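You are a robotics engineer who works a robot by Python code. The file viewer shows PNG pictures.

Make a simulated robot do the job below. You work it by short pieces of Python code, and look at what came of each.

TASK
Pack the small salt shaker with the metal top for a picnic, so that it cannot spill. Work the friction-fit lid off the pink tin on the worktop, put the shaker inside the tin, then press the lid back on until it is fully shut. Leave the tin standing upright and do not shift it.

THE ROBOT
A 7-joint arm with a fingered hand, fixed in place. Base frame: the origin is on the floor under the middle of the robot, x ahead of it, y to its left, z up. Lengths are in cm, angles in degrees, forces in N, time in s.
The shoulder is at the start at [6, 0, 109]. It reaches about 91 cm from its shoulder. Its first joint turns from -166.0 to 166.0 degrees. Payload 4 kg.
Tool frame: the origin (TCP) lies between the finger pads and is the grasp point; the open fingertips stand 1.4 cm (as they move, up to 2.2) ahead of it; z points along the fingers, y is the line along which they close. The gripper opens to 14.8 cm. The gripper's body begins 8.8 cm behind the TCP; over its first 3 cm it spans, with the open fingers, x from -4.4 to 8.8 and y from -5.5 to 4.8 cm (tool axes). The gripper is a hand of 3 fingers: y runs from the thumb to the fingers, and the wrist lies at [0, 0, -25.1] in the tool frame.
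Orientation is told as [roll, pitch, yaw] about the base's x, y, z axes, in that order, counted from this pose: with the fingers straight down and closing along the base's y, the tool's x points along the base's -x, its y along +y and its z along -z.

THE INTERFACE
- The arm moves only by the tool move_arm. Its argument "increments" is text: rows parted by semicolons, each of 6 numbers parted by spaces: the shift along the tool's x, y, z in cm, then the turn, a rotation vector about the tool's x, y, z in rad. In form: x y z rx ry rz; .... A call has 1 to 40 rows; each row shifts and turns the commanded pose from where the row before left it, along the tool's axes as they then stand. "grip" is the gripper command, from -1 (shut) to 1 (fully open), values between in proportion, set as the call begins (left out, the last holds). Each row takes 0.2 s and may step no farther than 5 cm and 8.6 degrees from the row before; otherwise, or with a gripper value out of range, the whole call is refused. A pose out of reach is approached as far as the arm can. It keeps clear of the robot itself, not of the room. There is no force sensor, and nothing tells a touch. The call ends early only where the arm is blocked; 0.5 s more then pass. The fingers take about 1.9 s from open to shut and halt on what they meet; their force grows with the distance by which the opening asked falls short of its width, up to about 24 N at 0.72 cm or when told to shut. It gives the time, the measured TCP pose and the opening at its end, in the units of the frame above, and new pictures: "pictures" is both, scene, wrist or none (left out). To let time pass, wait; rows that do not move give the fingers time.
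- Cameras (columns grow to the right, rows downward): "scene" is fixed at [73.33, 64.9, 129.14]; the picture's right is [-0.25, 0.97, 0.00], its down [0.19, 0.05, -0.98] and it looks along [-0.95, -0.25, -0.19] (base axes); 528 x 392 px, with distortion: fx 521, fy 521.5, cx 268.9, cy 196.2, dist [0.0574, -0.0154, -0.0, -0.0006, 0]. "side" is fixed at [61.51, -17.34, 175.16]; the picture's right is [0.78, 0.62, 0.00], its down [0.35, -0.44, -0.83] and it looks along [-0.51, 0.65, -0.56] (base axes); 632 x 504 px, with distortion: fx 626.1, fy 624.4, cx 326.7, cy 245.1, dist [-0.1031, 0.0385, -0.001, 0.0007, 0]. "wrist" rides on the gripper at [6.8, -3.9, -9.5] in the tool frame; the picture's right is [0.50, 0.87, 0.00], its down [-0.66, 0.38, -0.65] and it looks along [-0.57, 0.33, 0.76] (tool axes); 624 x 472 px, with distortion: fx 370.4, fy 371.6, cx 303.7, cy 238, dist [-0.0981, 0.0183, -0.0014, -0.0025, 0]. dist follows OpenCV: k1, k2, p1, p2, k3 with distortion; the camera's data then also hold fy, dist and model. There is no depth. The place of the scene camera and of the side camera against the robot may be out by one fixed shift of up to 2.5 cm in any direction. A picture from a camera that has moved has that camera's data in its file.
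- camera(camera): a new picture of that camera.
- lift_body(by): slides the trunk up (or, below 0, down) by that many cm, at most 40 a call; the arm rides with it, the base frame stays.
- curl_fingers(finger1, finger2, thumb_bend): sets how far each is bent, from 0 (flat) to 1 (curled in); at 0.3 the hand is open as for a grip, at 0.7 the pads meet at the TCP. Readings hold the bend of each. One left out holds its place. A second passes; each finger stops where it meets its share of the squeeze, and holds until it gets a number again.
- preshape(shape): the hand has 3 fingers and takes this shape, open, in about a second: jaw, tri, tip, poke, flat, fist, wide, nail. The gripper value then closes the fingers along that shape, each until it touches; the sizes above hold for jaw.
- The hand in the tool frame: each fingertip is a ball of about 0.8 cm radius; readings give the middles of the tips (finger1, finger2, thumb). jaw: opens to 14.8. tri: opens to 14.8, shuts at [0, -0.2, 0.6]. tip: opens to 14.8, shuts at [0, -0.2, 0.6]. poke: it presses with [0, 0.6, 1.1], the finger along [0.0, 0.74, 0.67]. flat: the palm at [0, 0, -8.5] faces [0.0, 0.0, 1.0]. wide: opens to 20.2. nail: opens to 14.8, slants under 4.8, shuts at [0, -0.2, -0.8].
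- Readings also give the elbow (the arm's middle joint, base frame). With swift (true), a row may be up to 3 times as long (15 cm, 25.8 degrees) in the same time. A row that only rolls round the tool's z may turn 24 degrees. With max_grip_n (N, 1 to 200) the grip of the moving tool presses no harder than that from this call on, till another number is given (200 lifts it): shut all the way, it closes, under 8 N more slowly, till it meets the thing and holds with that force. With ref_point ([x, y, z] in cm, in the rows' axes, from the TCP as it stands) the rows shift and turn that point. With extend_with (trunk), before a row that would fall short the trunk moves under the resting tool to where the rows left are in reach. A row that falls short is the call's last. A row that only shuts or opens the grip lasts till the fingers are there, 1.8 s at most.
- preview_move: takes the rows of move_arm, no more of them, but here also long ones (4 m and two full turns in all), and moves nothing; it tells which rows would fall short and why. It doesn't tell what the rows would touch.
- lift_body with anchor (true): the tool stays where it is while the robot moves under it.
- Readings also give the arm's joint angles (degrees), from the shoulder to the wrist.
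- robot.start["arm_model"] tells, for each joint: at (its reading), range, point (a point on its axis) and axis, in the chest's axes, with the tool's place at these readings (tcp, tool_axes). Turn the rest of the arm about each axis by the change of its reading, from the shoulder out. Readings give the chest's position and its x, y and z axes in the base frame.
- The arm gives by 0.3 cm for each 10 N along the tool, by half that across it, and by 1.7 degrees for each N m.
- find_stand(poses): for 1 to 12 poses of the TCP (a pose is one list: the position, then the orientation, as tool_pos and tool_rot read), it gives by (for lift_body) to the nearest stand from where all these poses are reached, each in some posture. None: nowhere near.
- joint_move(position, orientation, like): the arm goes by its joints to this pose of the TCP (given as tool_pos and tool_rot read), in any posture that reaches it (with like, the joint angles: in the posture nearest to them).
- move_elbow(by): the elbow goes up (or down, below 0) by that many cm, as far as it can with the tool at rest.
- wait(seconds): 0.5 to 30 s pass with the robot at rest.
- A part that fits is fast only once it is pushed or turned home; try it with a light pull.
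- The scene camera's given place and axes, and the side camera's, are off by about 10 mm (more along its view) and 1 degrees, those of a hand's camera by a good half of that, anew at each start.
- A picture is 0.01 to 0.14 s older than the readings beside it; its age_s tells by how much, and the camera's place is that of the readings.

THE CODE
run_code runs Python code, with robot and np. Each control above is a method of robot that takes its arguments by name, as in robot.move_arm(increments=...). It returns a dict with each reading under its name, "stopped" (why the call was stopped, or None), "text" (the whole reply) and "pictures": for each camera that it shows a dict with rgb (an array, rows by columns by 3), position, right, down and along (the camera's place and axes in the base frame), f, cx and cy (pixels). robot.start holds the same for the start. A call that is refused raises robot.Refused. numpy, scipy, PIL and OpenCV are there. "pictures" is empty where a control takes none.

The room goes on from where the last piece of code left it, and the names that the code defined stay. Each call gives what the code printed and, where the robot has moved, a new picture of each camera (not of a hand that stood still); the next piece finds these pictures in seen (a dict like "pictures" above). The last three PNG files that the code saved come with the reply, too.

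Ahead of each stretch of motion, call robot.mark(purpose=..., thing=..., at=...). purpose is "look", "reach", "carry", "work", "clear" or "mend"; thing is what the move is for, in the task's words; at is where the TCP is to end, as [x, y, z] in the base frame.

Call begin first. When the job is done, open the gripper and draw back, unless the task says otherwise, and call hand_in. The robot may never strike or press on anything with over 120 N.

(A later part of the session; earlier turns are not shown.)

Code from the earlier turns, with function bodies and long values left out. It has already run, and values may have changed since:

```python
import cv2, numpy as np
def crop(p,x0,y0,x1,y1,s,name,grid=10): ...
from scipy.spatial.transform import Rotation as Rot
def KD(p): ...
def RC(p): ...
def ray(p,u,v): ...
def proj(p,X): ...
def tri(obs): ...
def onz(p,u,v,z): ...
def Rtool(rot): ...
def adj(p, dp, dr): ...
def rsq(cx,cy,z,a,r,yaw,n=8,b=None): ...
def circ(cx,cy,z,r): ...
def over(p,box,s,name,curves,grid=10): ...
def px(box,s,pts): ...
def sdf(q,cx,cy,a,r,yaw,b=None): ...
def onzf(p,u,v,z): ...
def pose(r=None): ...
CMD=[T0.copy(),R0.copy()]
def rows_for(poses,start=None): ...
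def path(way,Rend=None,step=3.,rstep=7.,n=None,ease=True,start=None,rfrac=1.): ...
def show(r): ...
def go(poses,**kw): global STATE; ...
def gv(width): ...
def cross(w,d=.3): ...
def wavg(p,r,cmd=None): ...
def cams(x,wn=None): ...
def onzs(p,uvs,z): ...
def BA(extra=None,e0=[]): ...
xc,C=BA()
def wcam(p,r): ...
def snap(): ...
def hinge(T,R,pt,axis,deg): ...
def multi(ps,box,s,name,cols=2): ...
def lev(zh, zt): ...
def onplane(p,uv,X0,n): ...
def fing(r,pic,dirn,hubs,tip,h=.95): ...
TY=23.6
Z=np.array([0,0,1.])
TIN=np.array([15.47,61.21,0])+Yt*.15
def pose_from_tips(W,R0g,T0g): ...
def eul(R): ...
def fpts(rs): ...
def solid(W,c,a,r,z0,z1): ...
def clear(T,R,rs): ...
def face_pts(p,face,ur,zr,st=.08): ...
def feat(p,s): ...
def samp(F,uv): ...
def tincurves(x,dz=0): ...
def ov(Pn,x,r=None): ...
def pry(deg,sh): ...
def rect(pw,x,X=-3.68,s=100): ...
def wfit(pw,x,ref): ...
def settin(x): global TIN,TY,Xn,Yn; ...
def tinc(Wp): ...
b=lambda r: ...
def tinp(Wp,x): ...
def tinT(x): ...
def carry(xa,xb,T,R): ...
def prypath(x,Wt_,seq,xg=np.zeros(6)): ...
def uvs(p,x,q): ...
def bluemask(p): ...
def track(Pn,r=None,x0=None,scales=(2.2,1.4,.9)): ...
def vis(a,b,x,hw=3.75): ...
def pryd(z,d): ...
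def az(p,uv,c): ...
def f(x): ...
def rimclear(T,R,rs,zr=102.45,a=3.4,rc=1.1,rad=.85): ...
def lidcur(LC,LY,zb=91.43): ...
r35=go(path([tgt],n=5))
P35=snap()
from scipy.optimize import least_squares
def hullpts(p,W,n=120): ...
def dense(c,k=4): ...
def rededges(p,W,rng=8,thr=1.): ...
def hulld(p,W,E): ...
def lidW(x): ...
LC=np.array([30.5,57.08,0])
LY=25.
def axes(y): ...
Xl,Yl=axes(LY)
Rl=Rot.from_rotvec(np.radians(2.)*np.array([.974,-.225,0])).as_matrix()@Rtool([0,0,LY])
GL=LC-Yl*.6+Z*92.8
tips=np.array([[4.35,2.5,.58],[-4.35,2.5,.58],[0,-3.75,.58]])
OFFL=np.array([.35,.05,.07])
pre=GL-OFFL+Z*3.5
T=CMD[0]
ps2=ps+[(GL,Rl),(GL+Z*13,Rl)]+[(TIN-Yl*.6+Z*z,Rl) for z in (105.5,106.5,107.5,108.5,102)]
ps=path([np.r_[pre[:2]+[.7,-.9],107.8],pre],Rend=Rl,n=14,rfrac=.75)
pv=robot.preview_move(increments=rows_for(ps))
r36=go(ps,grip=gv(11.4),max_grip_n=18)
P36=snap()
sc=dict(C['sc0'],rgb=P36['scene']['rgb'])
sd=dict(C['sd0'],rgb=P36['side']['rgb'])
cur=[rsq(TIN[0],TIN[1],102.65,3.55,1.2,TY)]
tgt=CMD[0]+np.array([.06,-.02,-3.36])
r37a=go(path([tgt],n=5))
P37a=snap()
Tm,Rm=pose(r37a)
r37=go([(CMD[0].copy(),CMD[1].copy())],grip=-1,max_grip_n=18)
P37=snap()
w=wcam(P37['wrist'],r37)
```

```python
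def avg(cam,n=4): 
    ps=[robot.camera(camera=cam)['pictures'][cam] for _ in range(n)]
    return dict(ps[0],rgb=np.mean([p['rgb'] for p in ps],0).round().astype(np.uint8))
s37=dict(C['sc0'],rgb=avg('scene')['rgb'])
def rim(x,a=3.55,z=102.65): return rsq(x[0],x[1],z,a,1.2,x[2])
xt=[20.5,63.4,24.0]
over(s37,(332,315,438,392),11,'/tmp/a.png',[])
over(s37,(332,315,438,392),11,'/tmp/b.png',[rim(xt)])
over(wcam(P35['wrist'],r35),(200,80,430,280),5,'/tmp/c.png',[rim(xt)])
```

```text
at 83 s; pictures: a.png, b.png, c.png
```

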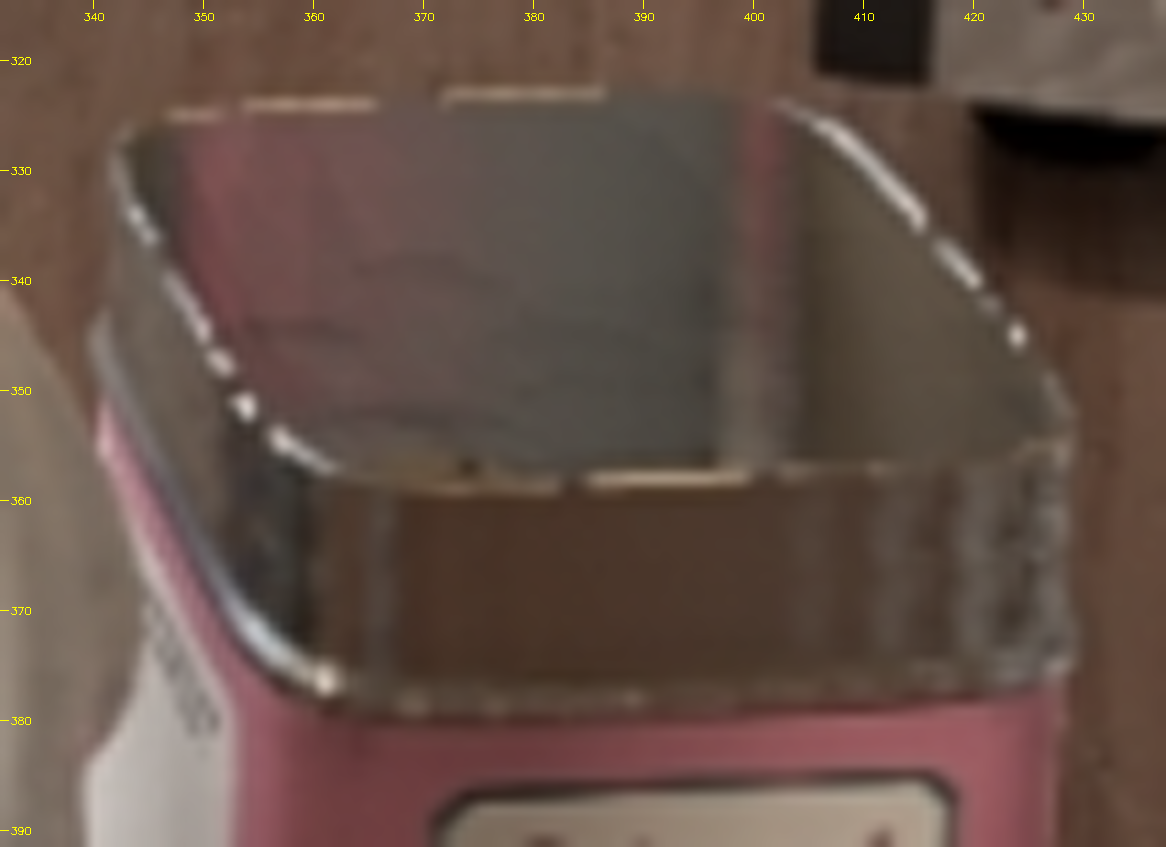

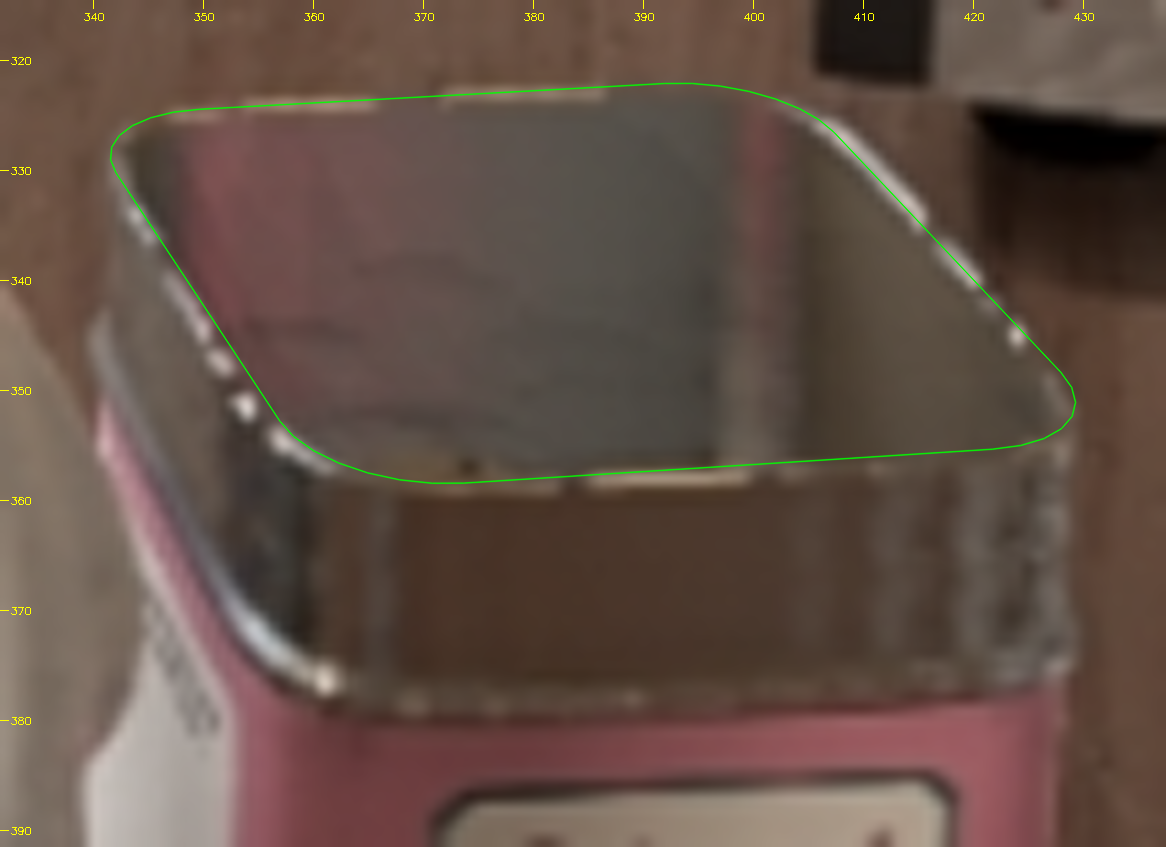

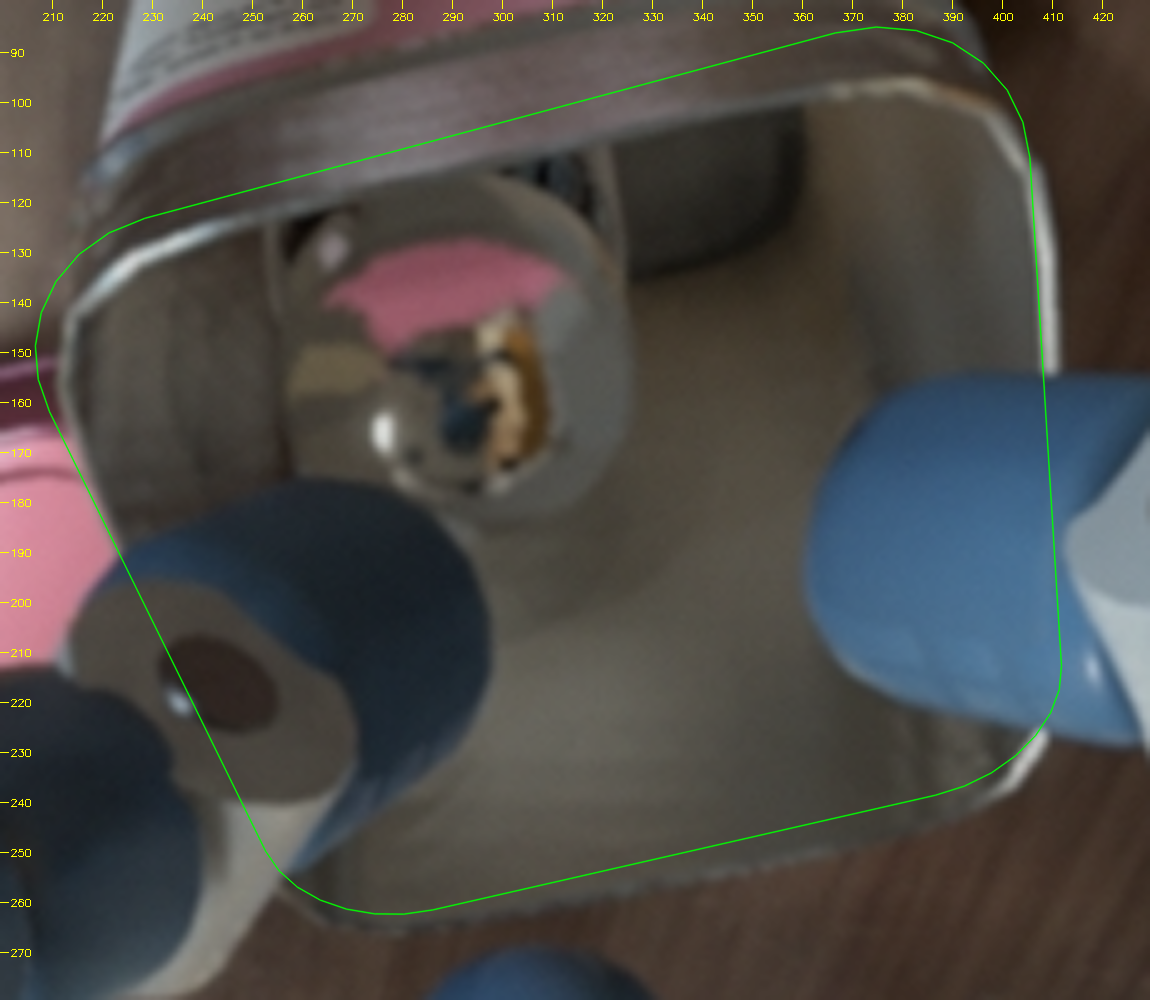

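```python
Tm,Rm=pose(r37)
LCt=Rm.T@(np.r_[LC[:2],91.43]-Tm); RLt=Rm.T@Rot.from_euler('z',LY,degrees=True).as_matrix()
print(LCt)
xt=np.array([20.55,63.45,24.2])
Rh=Rot.from_euler('z',xt[2]-LY,degrees=True).as_matrix()@CMD[1]
Rhm=Rot.from_euler('z',xt[2]-LY,degrees=True).as_matrix()@Rm
hov=np.r_[xt[:2],102.65+1.0]-Rhm@LCt-np.array([.27,.1,-.12])
T=CMD[0]
ps=path([np.r_[T[:2]+[.3,-.4],106.6],np.r_[hov[:2],106.0],hov],Rend=Rh,n=16)
def lidgap(p,R):
    W=p+R@LCt+rsq(0,0,0,3.75,.2,LY);W=dense(W,6)
    d=sdf(W,xt[0],xt[1],3.75,.2,xt[2]).min();return round(float(d),1),round(float(W[0,2]-102.65),1)
print([lidgap(p,R) for p,R in ps]);print(min(clear(p,R,[5.2,5.1,4])[:,:2].min() for p,R in ps[:10]))
pv=robot.preview_move(increments=rows_for(ps));print(pv['text'][:60])
assert 'every row' in pv['text']
robot.mark(purpose='carry',thing='lid of the pink tin',at=[float(v) for v in hov])
r38=go(ps)
P38=snap()
def lidnow(r,dz=0):
    Tm,Rm=pose(r);return [Tm+(LCt+c@RLt.T)@Rm.T for c in (rsq(0,0,1.62,3.72,1.3,0),rsq(0,0,.03,3.75,1.3,0))]
def views(Pn,r,ex=[]):
    sc=dict(C['sc0'],rgb=Pn['scene']['rgb']);sd=dict(C['sd0'],rgb=Pn['side']['rgb']);w=wcam(Pn['wrist'],r)
    cur=[rim(xt)]+lidnow(r)+ex
    over(sc,(325,285,450,392),9,'/tmp/a.png',cur);over(sd,(390,255,465,355),10,'/tmp/b.png',cur);over(w,(150,10,520,340),3,'/tmp/c.png',cur)
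views(P38,r38)
```

```text
[0.07058377 0.4339449  1.40289335]
[(2.5, -10.5), (2.6, -9.5), (2.6, -8.2), (2.7, -6.7), (2.7, -5.0), (2.8, -3.1), (2.6, -1.1), (1.8, 0.7), (0.4, 1.8), (-1.2, 2.2), (-2.8, 2.2), (-3.2, 2.1), (-1.9, 2.1), (-0.8, 2.0), (-0.3, 1.8), (-0.3, 1.1)]
2.16
every row is in reach
fingertips at the last pose, as now be
{'stopped': None, 'time': 86.2, 'tool_pos': [20.82, 62.94, 105.26], 'tool_rot': [1.8, -1.1, 24.3], 'gripper_width': 7.67, 'bend': [0.46, 0.46, 0.52], 'fingertips': [[4.48, 2.69, 0.6], [-4.54, 2.6, 0.59], [0.01, -3.96, 0.45]], 'joint angles': [-75.2, 61.1, 5.5, 31.8, -4.6, 85.1, -36.3], 'elbow': [13.87, 30.38, 128.29]}
at 86 s; pictures: scene, wrist, side, a.png, b.png, c.png
```

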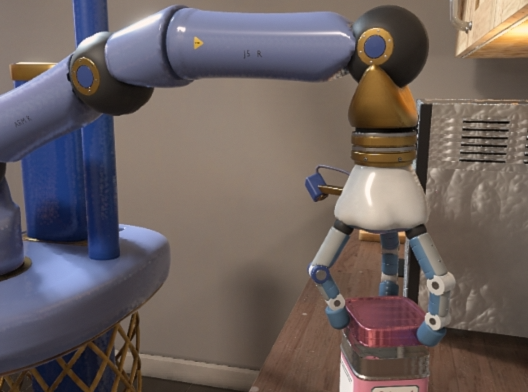

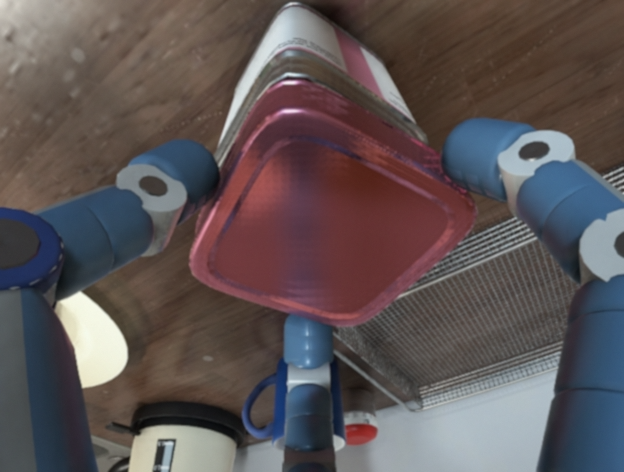

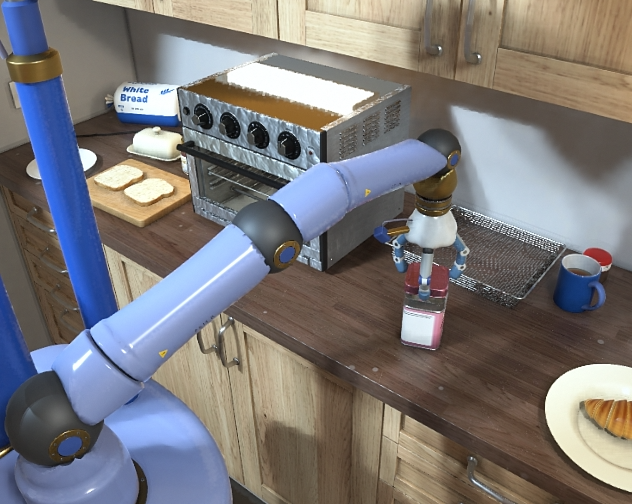

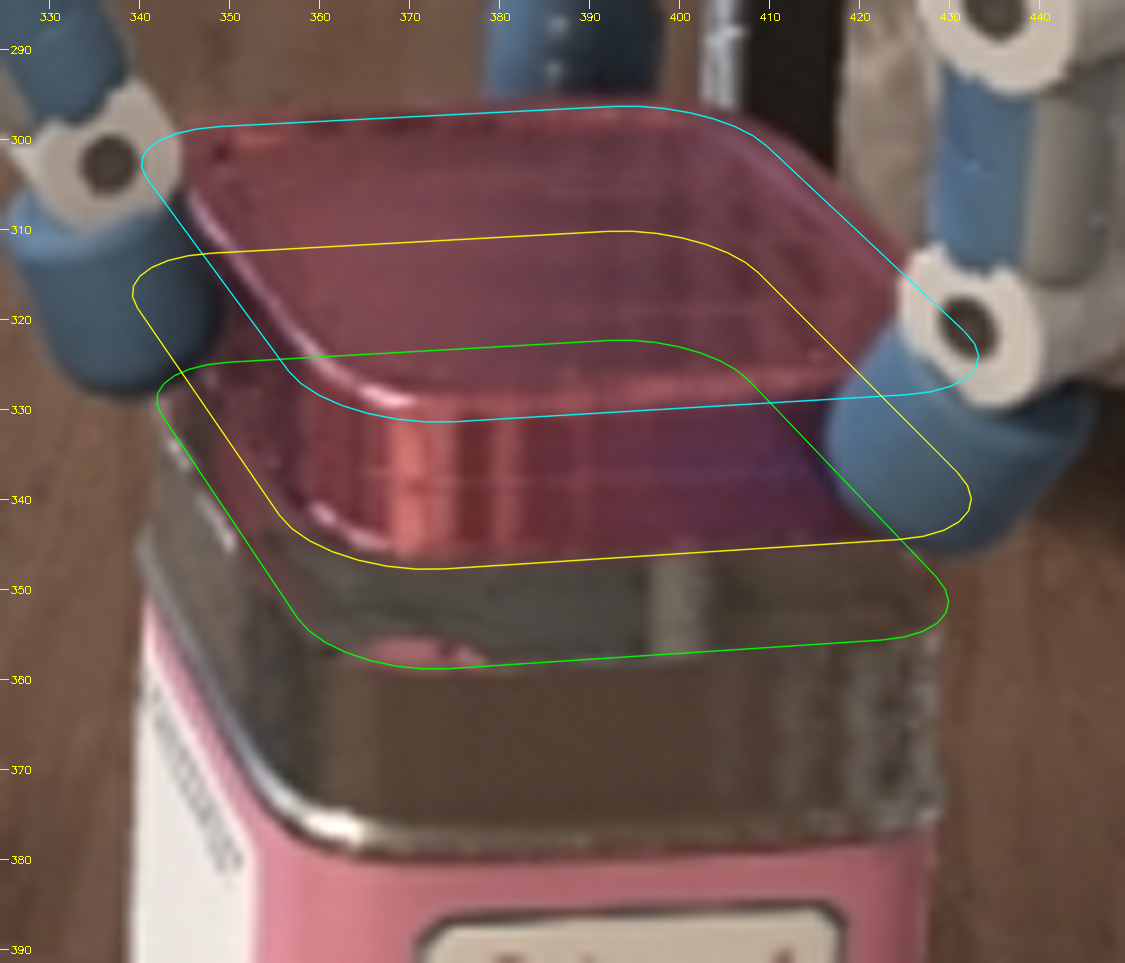

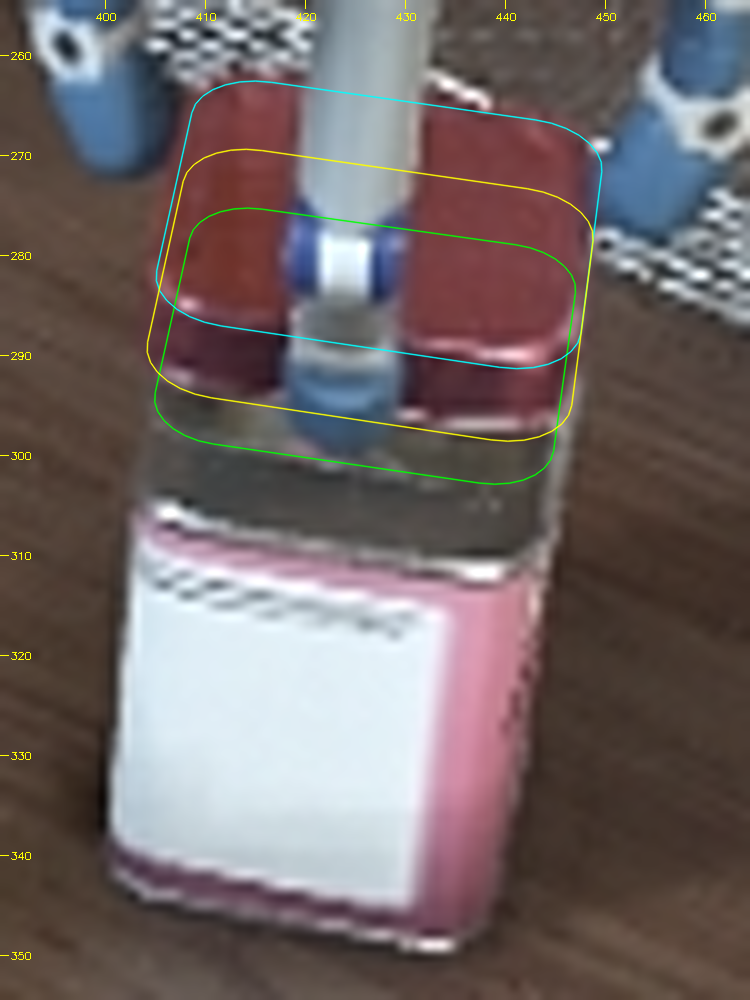

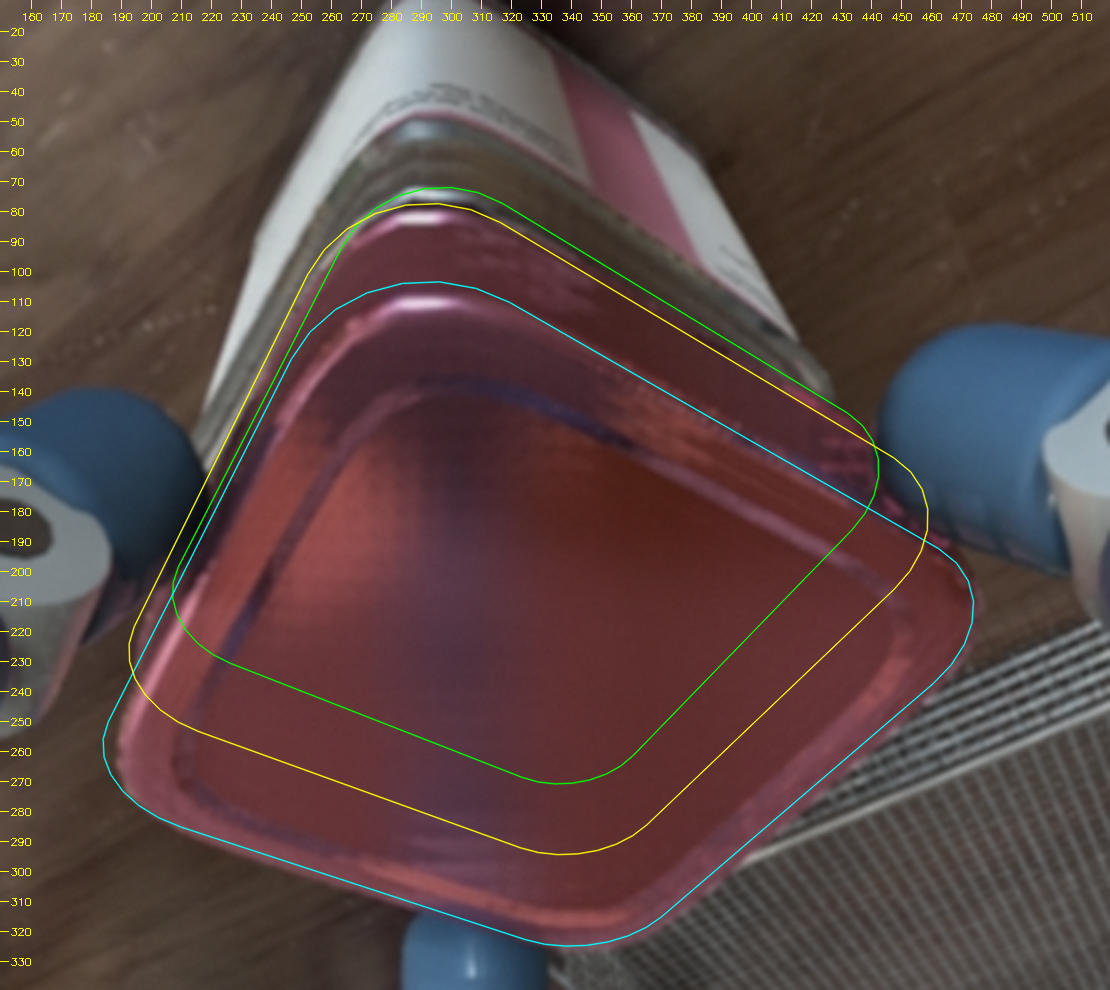

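```python
A38={k:avg(k,5) for k in('scene','side','wrist')}
def gam(p,g=.7): return dict(p,rgb=(255*(p['rgb']/255.)**g).astype(np.uint8))
crop(gam(A38['scene']),332,288,440,392,11,'/tmp/a.png')
crop(gam(A38['side']),395,255,458,320,18,'/tmp/b.png')
crop(gam(A38['wrist']),200,30,460,200,5,'/tmp/c.png')
Tm,Rm=pose(r38);print(Tm+Rm@LCt)
```

```text
[ 20.58335665  63.35739436 103.8703303 ]
at 86 s; pictures: a.png, b.png, c.png
```

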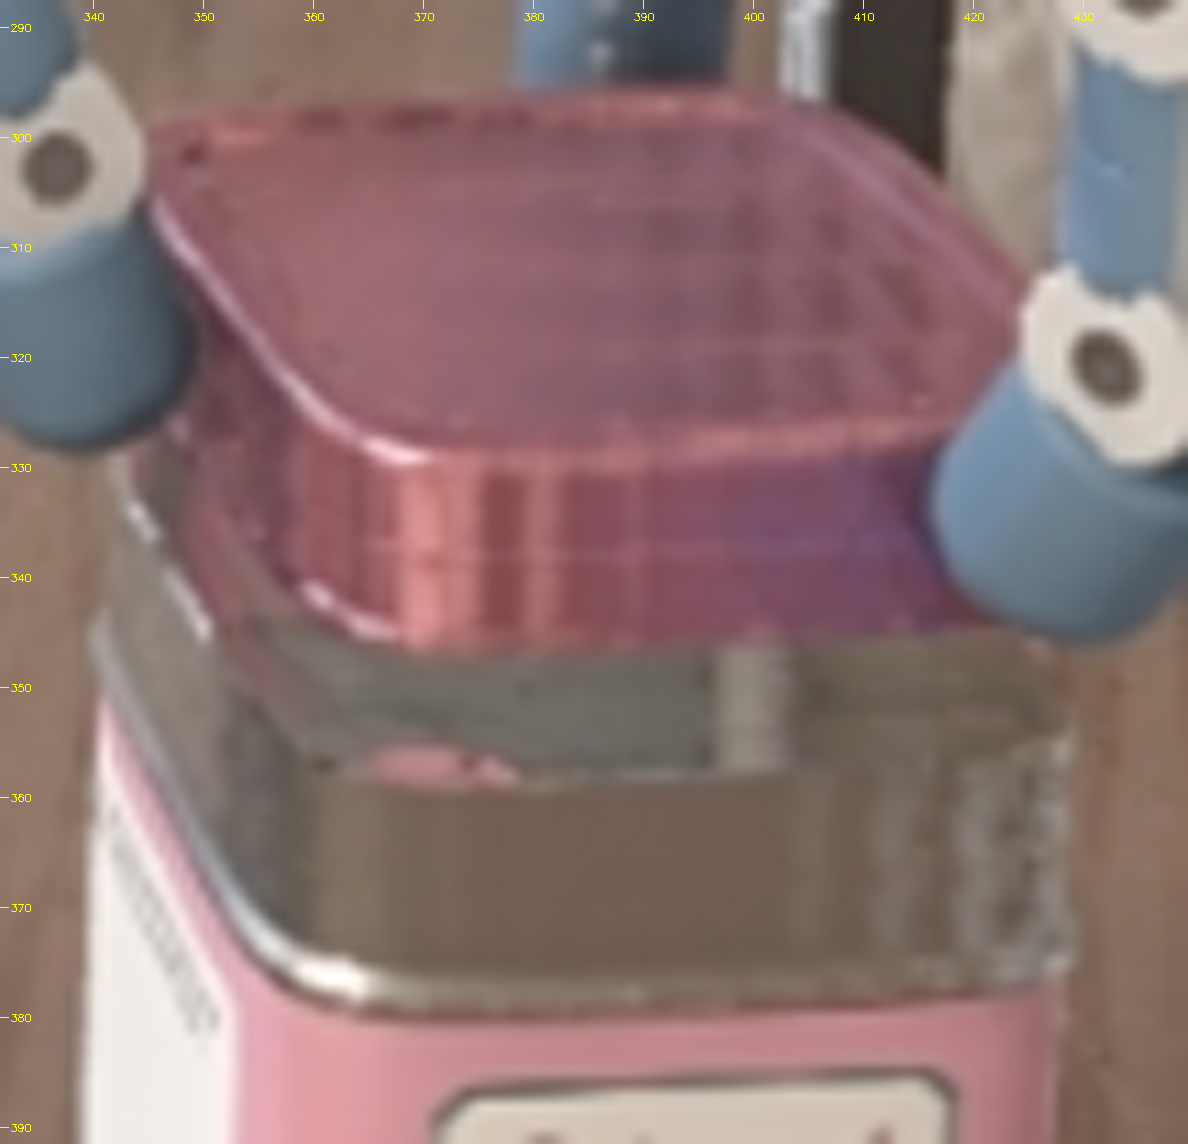

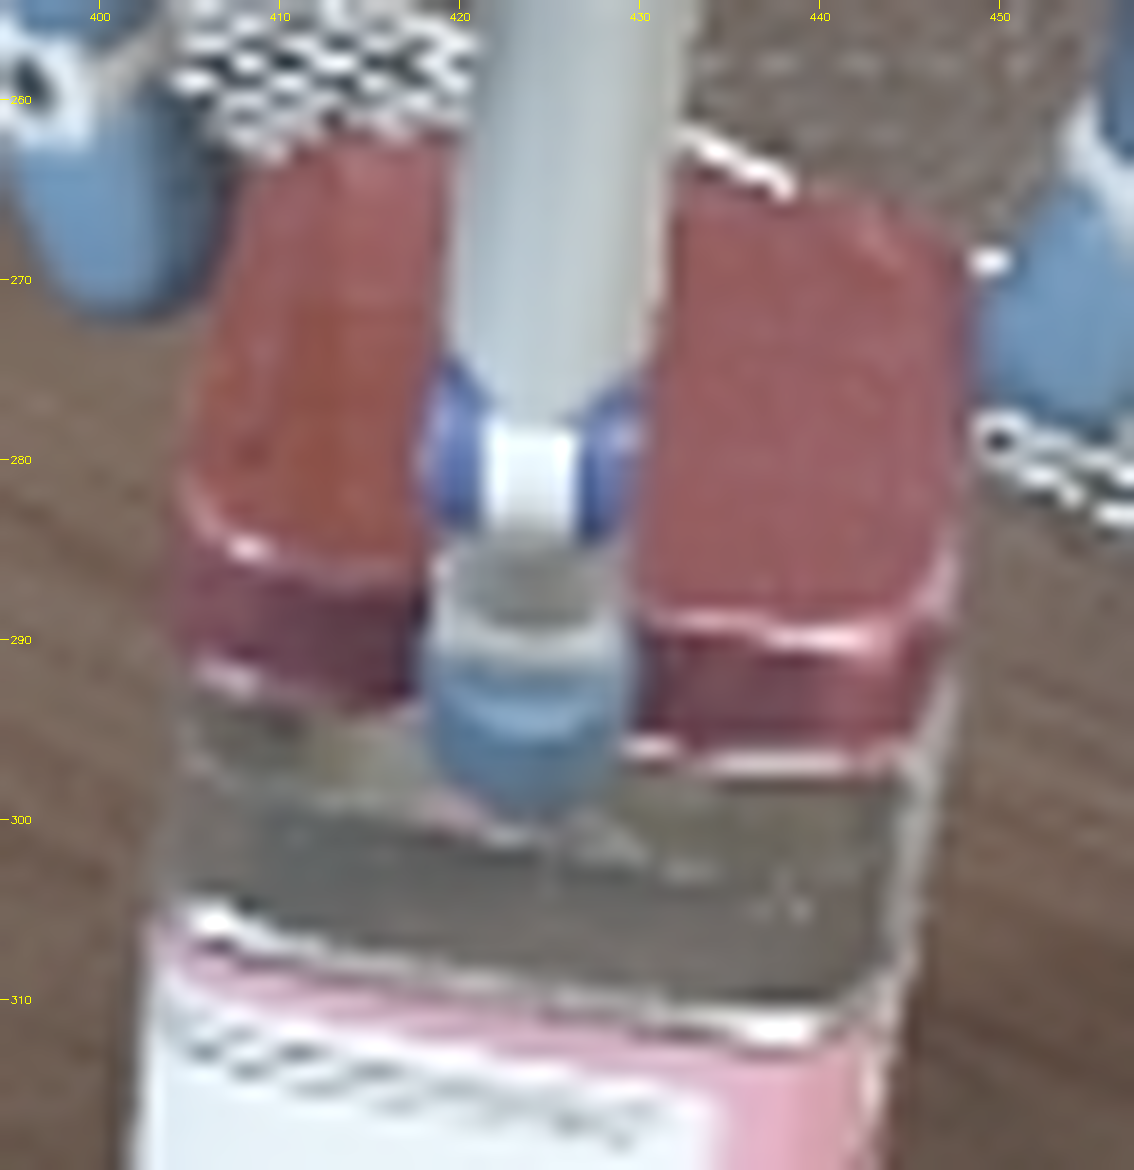

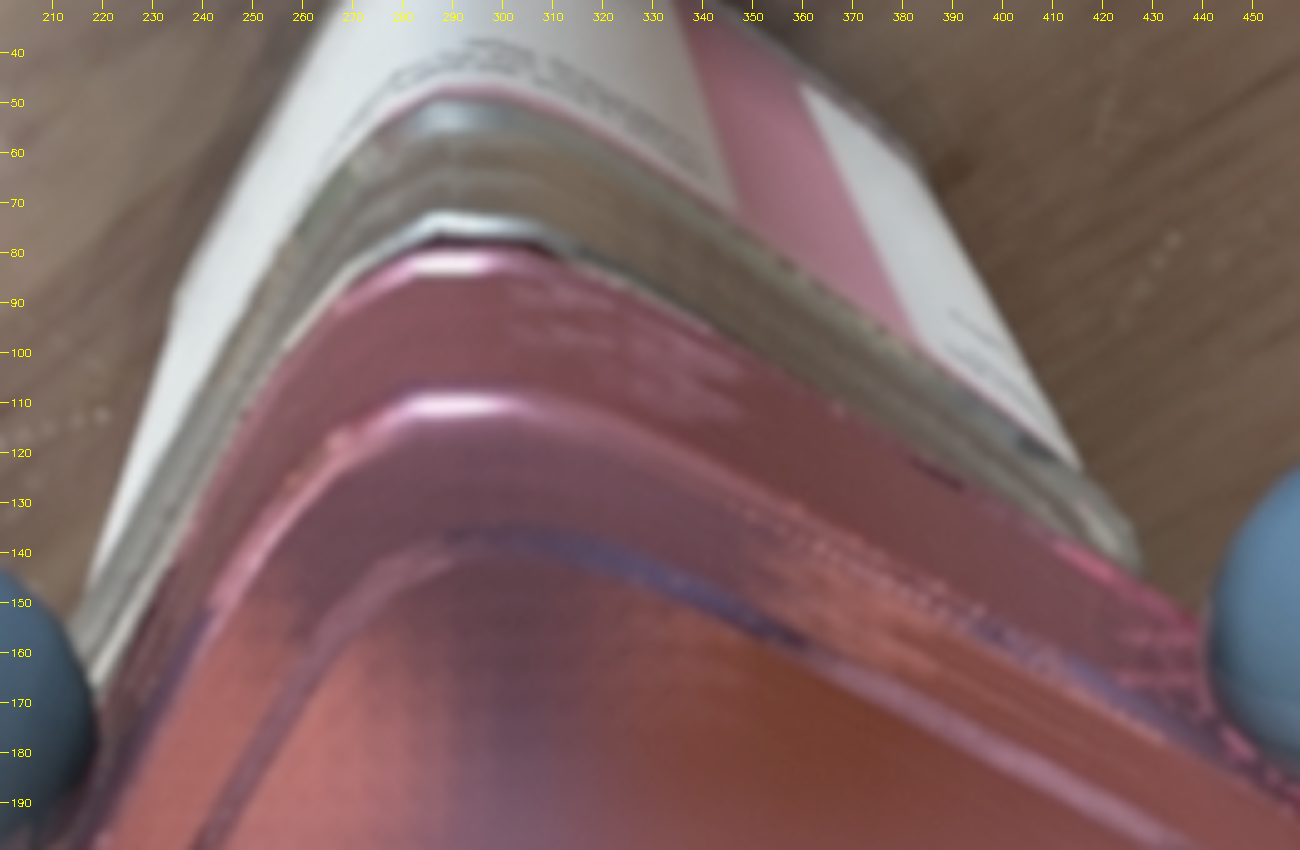

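```python
sc=dict(C['sc0'],rgb=A38['scene']['rgb']);sd=dict(C['sd0'],rgb=A38['side']['rgb']);w38=wcam(P38['wrist'],r38);w35=wcam(P35['wrist'],r35)
bs=(332,288);bd=(395,255);bw=(200,30)
LID=[ # cam, pts, feature
 (sc,px(bs,11,[(200,117),(300,106),(400,100),(500,94),(600,89),(700,86),(850,120),(910,152),(960,200),(1020,258)]),'ts'),
 (sc,px(bs,11,[(300,605),(350,635),(400,652),(450,657),(550,655),(650,650),(750,643),(850,637),(950,628)]),'bs'),
 (sc,px(bs,11,[(170,228),(210,285),(250,340),(290,390),(330,425),(380,448),(420,455),(600,455),(750,441),(900,428)]),'th'),
 (sd,px(bd,18,[(215,290),(190,400),(380,140),(850,198),(930,235),(975,350),(965,480)]),'ts'),
 (sd,px(bd,18,[(168,620),(350,714),(720,775),(850,778)]),'bs'),
 (sd,px(bd,18,[(250,547),(350,572),(700,618),(830,638),(935,590)]),'th'),
 (w38,px(bw,5,[(140,625),(190,520),(245,420),(290,355),(350,298),(410,257),(470,246),(540,258),(620,288),(720,340),(850,410),(980,485),(1100,545)]),'bs'),
 (w38,px(bw,5,[(230,590),(280,510),(350,440),(420,406),(500,404),(620,435),(800,535)]),'th'),
 (w38,px((150,10),3,[(120,770),(150,820),(250,858),(380,897),(550,945),(620,935),(700,880),(850,760),(960,660),(979,600)]),'ts')]
TINP=[(sc,px((332,315),11,[(135,215),(180,290),(218,360),(245,405),(282,440),(320,466),(520,487),(670,478),(880,467),(1050,450),(1018,335),(960,263),(900,195),(835,130),(790,104),(520,94),(310,104),(195,115)]),'rh'),
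 (sc,px(bs,11,[(110,700),(160,805),(210,905),(260,978),(330,1012),(420,1023),(600,1021),(800,1012),(1000,996)]),'bl'),
 (sd,px(bd,18,[(250,957),(400,985),(600,1020),(750,1048)]),'bl'),
 (sd,px(bd,18,[(330,803),(480,835),(680,868)]),'rh'),
 (w38,px(bw,5,[(100,672),(295,335),(350,275),(435,220),(490,222),(545,235),(610,275),(680,313)]),'rh'),
 (w38,px(bw,5,[(290,240),(350,150),(400,108),(470,96),(540,110),(620,147),(750,217),(1070,460)]),'bl')]
R35=px((200,80),5,[(75,310),(130,262),(200,232),(400,185),(620,140),(850,92),(915,85),(985,115),(1035,180),(1048,300),(1040,745),(1005,785),(850,838),(600,890),(420,925),(330,915),(265,865),(100,520),(65,400)])
def plane_res(p,uv,c,R,h,a,rc):
    K,D=KD(p);q=cv2.undistortPointsIter(np.array(uv,float)[:,None],K,D,None,None,(3,30,1e-9))[:,0]
    d=(np.c_[q,np.ones(len(q))]@RC(p))@R;o=R.T@(np.array(p['position'])-c)
    t=(h-o[2])/d[:,2];X=o+d*t[:,None];s=sdf(X,0,0,a,rc,0)
    # to pixels
    e=1e-3;g=np.c_[sdf(X+[e,0,0],0,0,a,rc,0)-s,sdf(X+[0,e,0],0,0,a,rc,0)-s,0*s]/e
    tg=np.c_[-g[:,1],g[:,0],0*s];W=c+X@R.T;u0=proj(p,W);u1=proj(p,W+g@R.T*.01)-u0;u2=proj(p,W+tg@R.T*.01)-u0
    k=np.abs(u1[:,0]*u2[:,1]-u1[:,1]*u2[:,0])/np.linalg.norm(u2,axis=1)/.01
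    return s*k
F0=dict(ts=(1.62,3.70),th=(1.62,3.68),bs=(.05,3.8),rh=(0,3.5),bl=(-1.9,3.68));keys=list(F0)
def unpack(v):
    F={k:(F0[k][0]+v[15+2*i],F0[k][1]+v[16+2*i]) for i,k in enumerate(keys)}
    return F
def res(v):
    F=unpack(v);cl=v[:3];RL=Rot.from_euler('z',v[3],degrees=True).as_matrix()@Rot.from_rotvec(np.radians([v[4],v[5],0])).as_matrix()
    ct=np.r_[v[6:8],102.62];RT=Rot.from_euler('z',v[8],degrees=True).as_matrix();o=[]
    sh={id(sc):np.zeros(3),id(sd):v[9:12],id(w38):v[12:15]};wt={id(sc):1/.4,id(sd):1/.5,id(w38):1/1.}
    for p,uv,f in LID: o+=list(plane_res(p,uv,cl+sh[id(p)],RL,F[f][0],F[f][1],F[f][1]-2.4+v[25])*wt[id(p)])
    for p,uv,f in TINP: o+=list(plane_res(p,uv,ct+sh[id(p)],RT,F[f][0],F[f][1],F[f][1]-2.4+v[25])*wt[id(p)])
    o+=list(plane_res(w35,R35,ct+v[26:29],RT,F['rh'][0],F['rh'][1],F['rh'][1]-2.4+v[25]))
    return np.r_[o,v[9:15]/.15,v[15:25]/.06,v[25]/.2,v[26:28]/.4,v[28]/.08,v[4:6]/1.]
v0=np.r_[20.6,63.5,103.9,24.3,0,0,20.55,63.45,24.2,np.zeros(20)]
s=least_squares(res,v0,loss='soft_l1');v=s.x
cov=np.linalg.inv(s.jac.T@s.jac)
print('lid',v[:6].round(2),'tin',v[6:9].round(2),'shifts',v[9:15].round(2),v[26:29].round(2));print({k:np.round(x,2).tolist() for k,x in unpack(v).items()},v[25])
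Xt,Yt=axes(v[8]);d=np.r_[v[:2]-v[6:8],0];print('lid-tin dX,dY,dyaw',d@Xt,d@Yt,v[3]-v[8],'rms',np.sqrt(np.mean(s.fun**2)))
J=np.zeros((3,len(v)));J[0,[0,1,6,7]]=[Xt[0],Xt[1],-Xt[0],-Xt[1]];J[1,[0,1,6,7]]=[Yt[0],Yt[1],-Yt[0],-Yt[1]];J[2,[3,8]]=[1,-1];print(np.sqrt(np.diag(J@cov@J.T)),np.sqrt(np.diag(cov))[:9].round(2))
```

```text
lid [ 20.54  63.49 103.95  25.01  -0.14  -0.04] tin [20.78 63.42 21.55] shifts [-0.12 -0.02 -0.04  0.02  0.02 -0.19] [ 0.07  0.11 -0.17]
{'ts': [1.65, 3.78], 'th': [1.65, 3.65], 'bs': [-0.04, 3.8], 'rh': [0.1, 3.58], 'bl': [-1.99, 3.72]} 0.10650374602204828
lid-tin dX,dY,dyaw -0.20407965006552645 0.15889241551493527 3.4597221327768857 rms 0.9365747376649073
[0.0288687  0.02699323 0.48687754] [0.1  0.03 0.07 0.39 0.29 0.28 0.1  0.02 0.31]
at 86 s; pictures: none, as the robot has not moved
```

```python
v38=v.copy();F38=unpack(v)
def shift(dpos,dyaw=0.,dR=None,pivot=None):
    T,R=CMD;c=T+R@LCt if pivot is None else pivot
    Q=Rot.from_euler('z',dyaw,degrees=True).as_matrix() if dR is None else dR
    return c+Q@(T-c)+np.array(dpos,float),Q@R
Tn,Rn=shift(-d+Z*(-.9),-3.3)
robot.mark(purpose='carry',thing='lid of the pink tin',at=[float(x) for x in Tn])
r39=go(path([Tn],Rend=Rn,n=3))
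P39=snap();A39={k:avg(k,5) for k in('scene','side','wrist')}
crop(gam(A39['scene']),332,288,440,392,11,'/tmp/a.png')
crop(gam(A39['side']),395,255,458,320,18,'/tmp/b.png')
crop(gam(A39['wrist']),200,30,460,200,5,'/tmp/c.png')
Tm,Rm=pose(r39);T8,R8=pose(r38);print(Tm+Rm@LCt,(Tm+Rm@LCt)-(T8+R8@LCt),-d)
```

```text
{'stopped': None, 'time': 87.5, 'tool_pos': [21.05, 62.8, 104.4], 'tool_rot': [1.9, -1.1, 20.7], 'gripper_width': 7.66, 'bend': [0.46, 0.46, 0.53], 'fingertips': [[4.52, 2.68, 0.56], [-4.52, 2.67, 0.62], [0.0, -3.9, 0.51]], 'joint angles': [-75.0, 60.6, 5.0, 34.3, -4.3, 83.1, -33.0], 'elbow': [13.96, 30.1, 128.63]}
[ 20.83916061  63.23369039 103.01116617] [ 0.25580396 -0.12370397 -0.85916413] [ 0.24817704 -0.07282485 -0.        ]
at 87 s; pictures: scene, wrist, side, a.png, b.png, c.png
```

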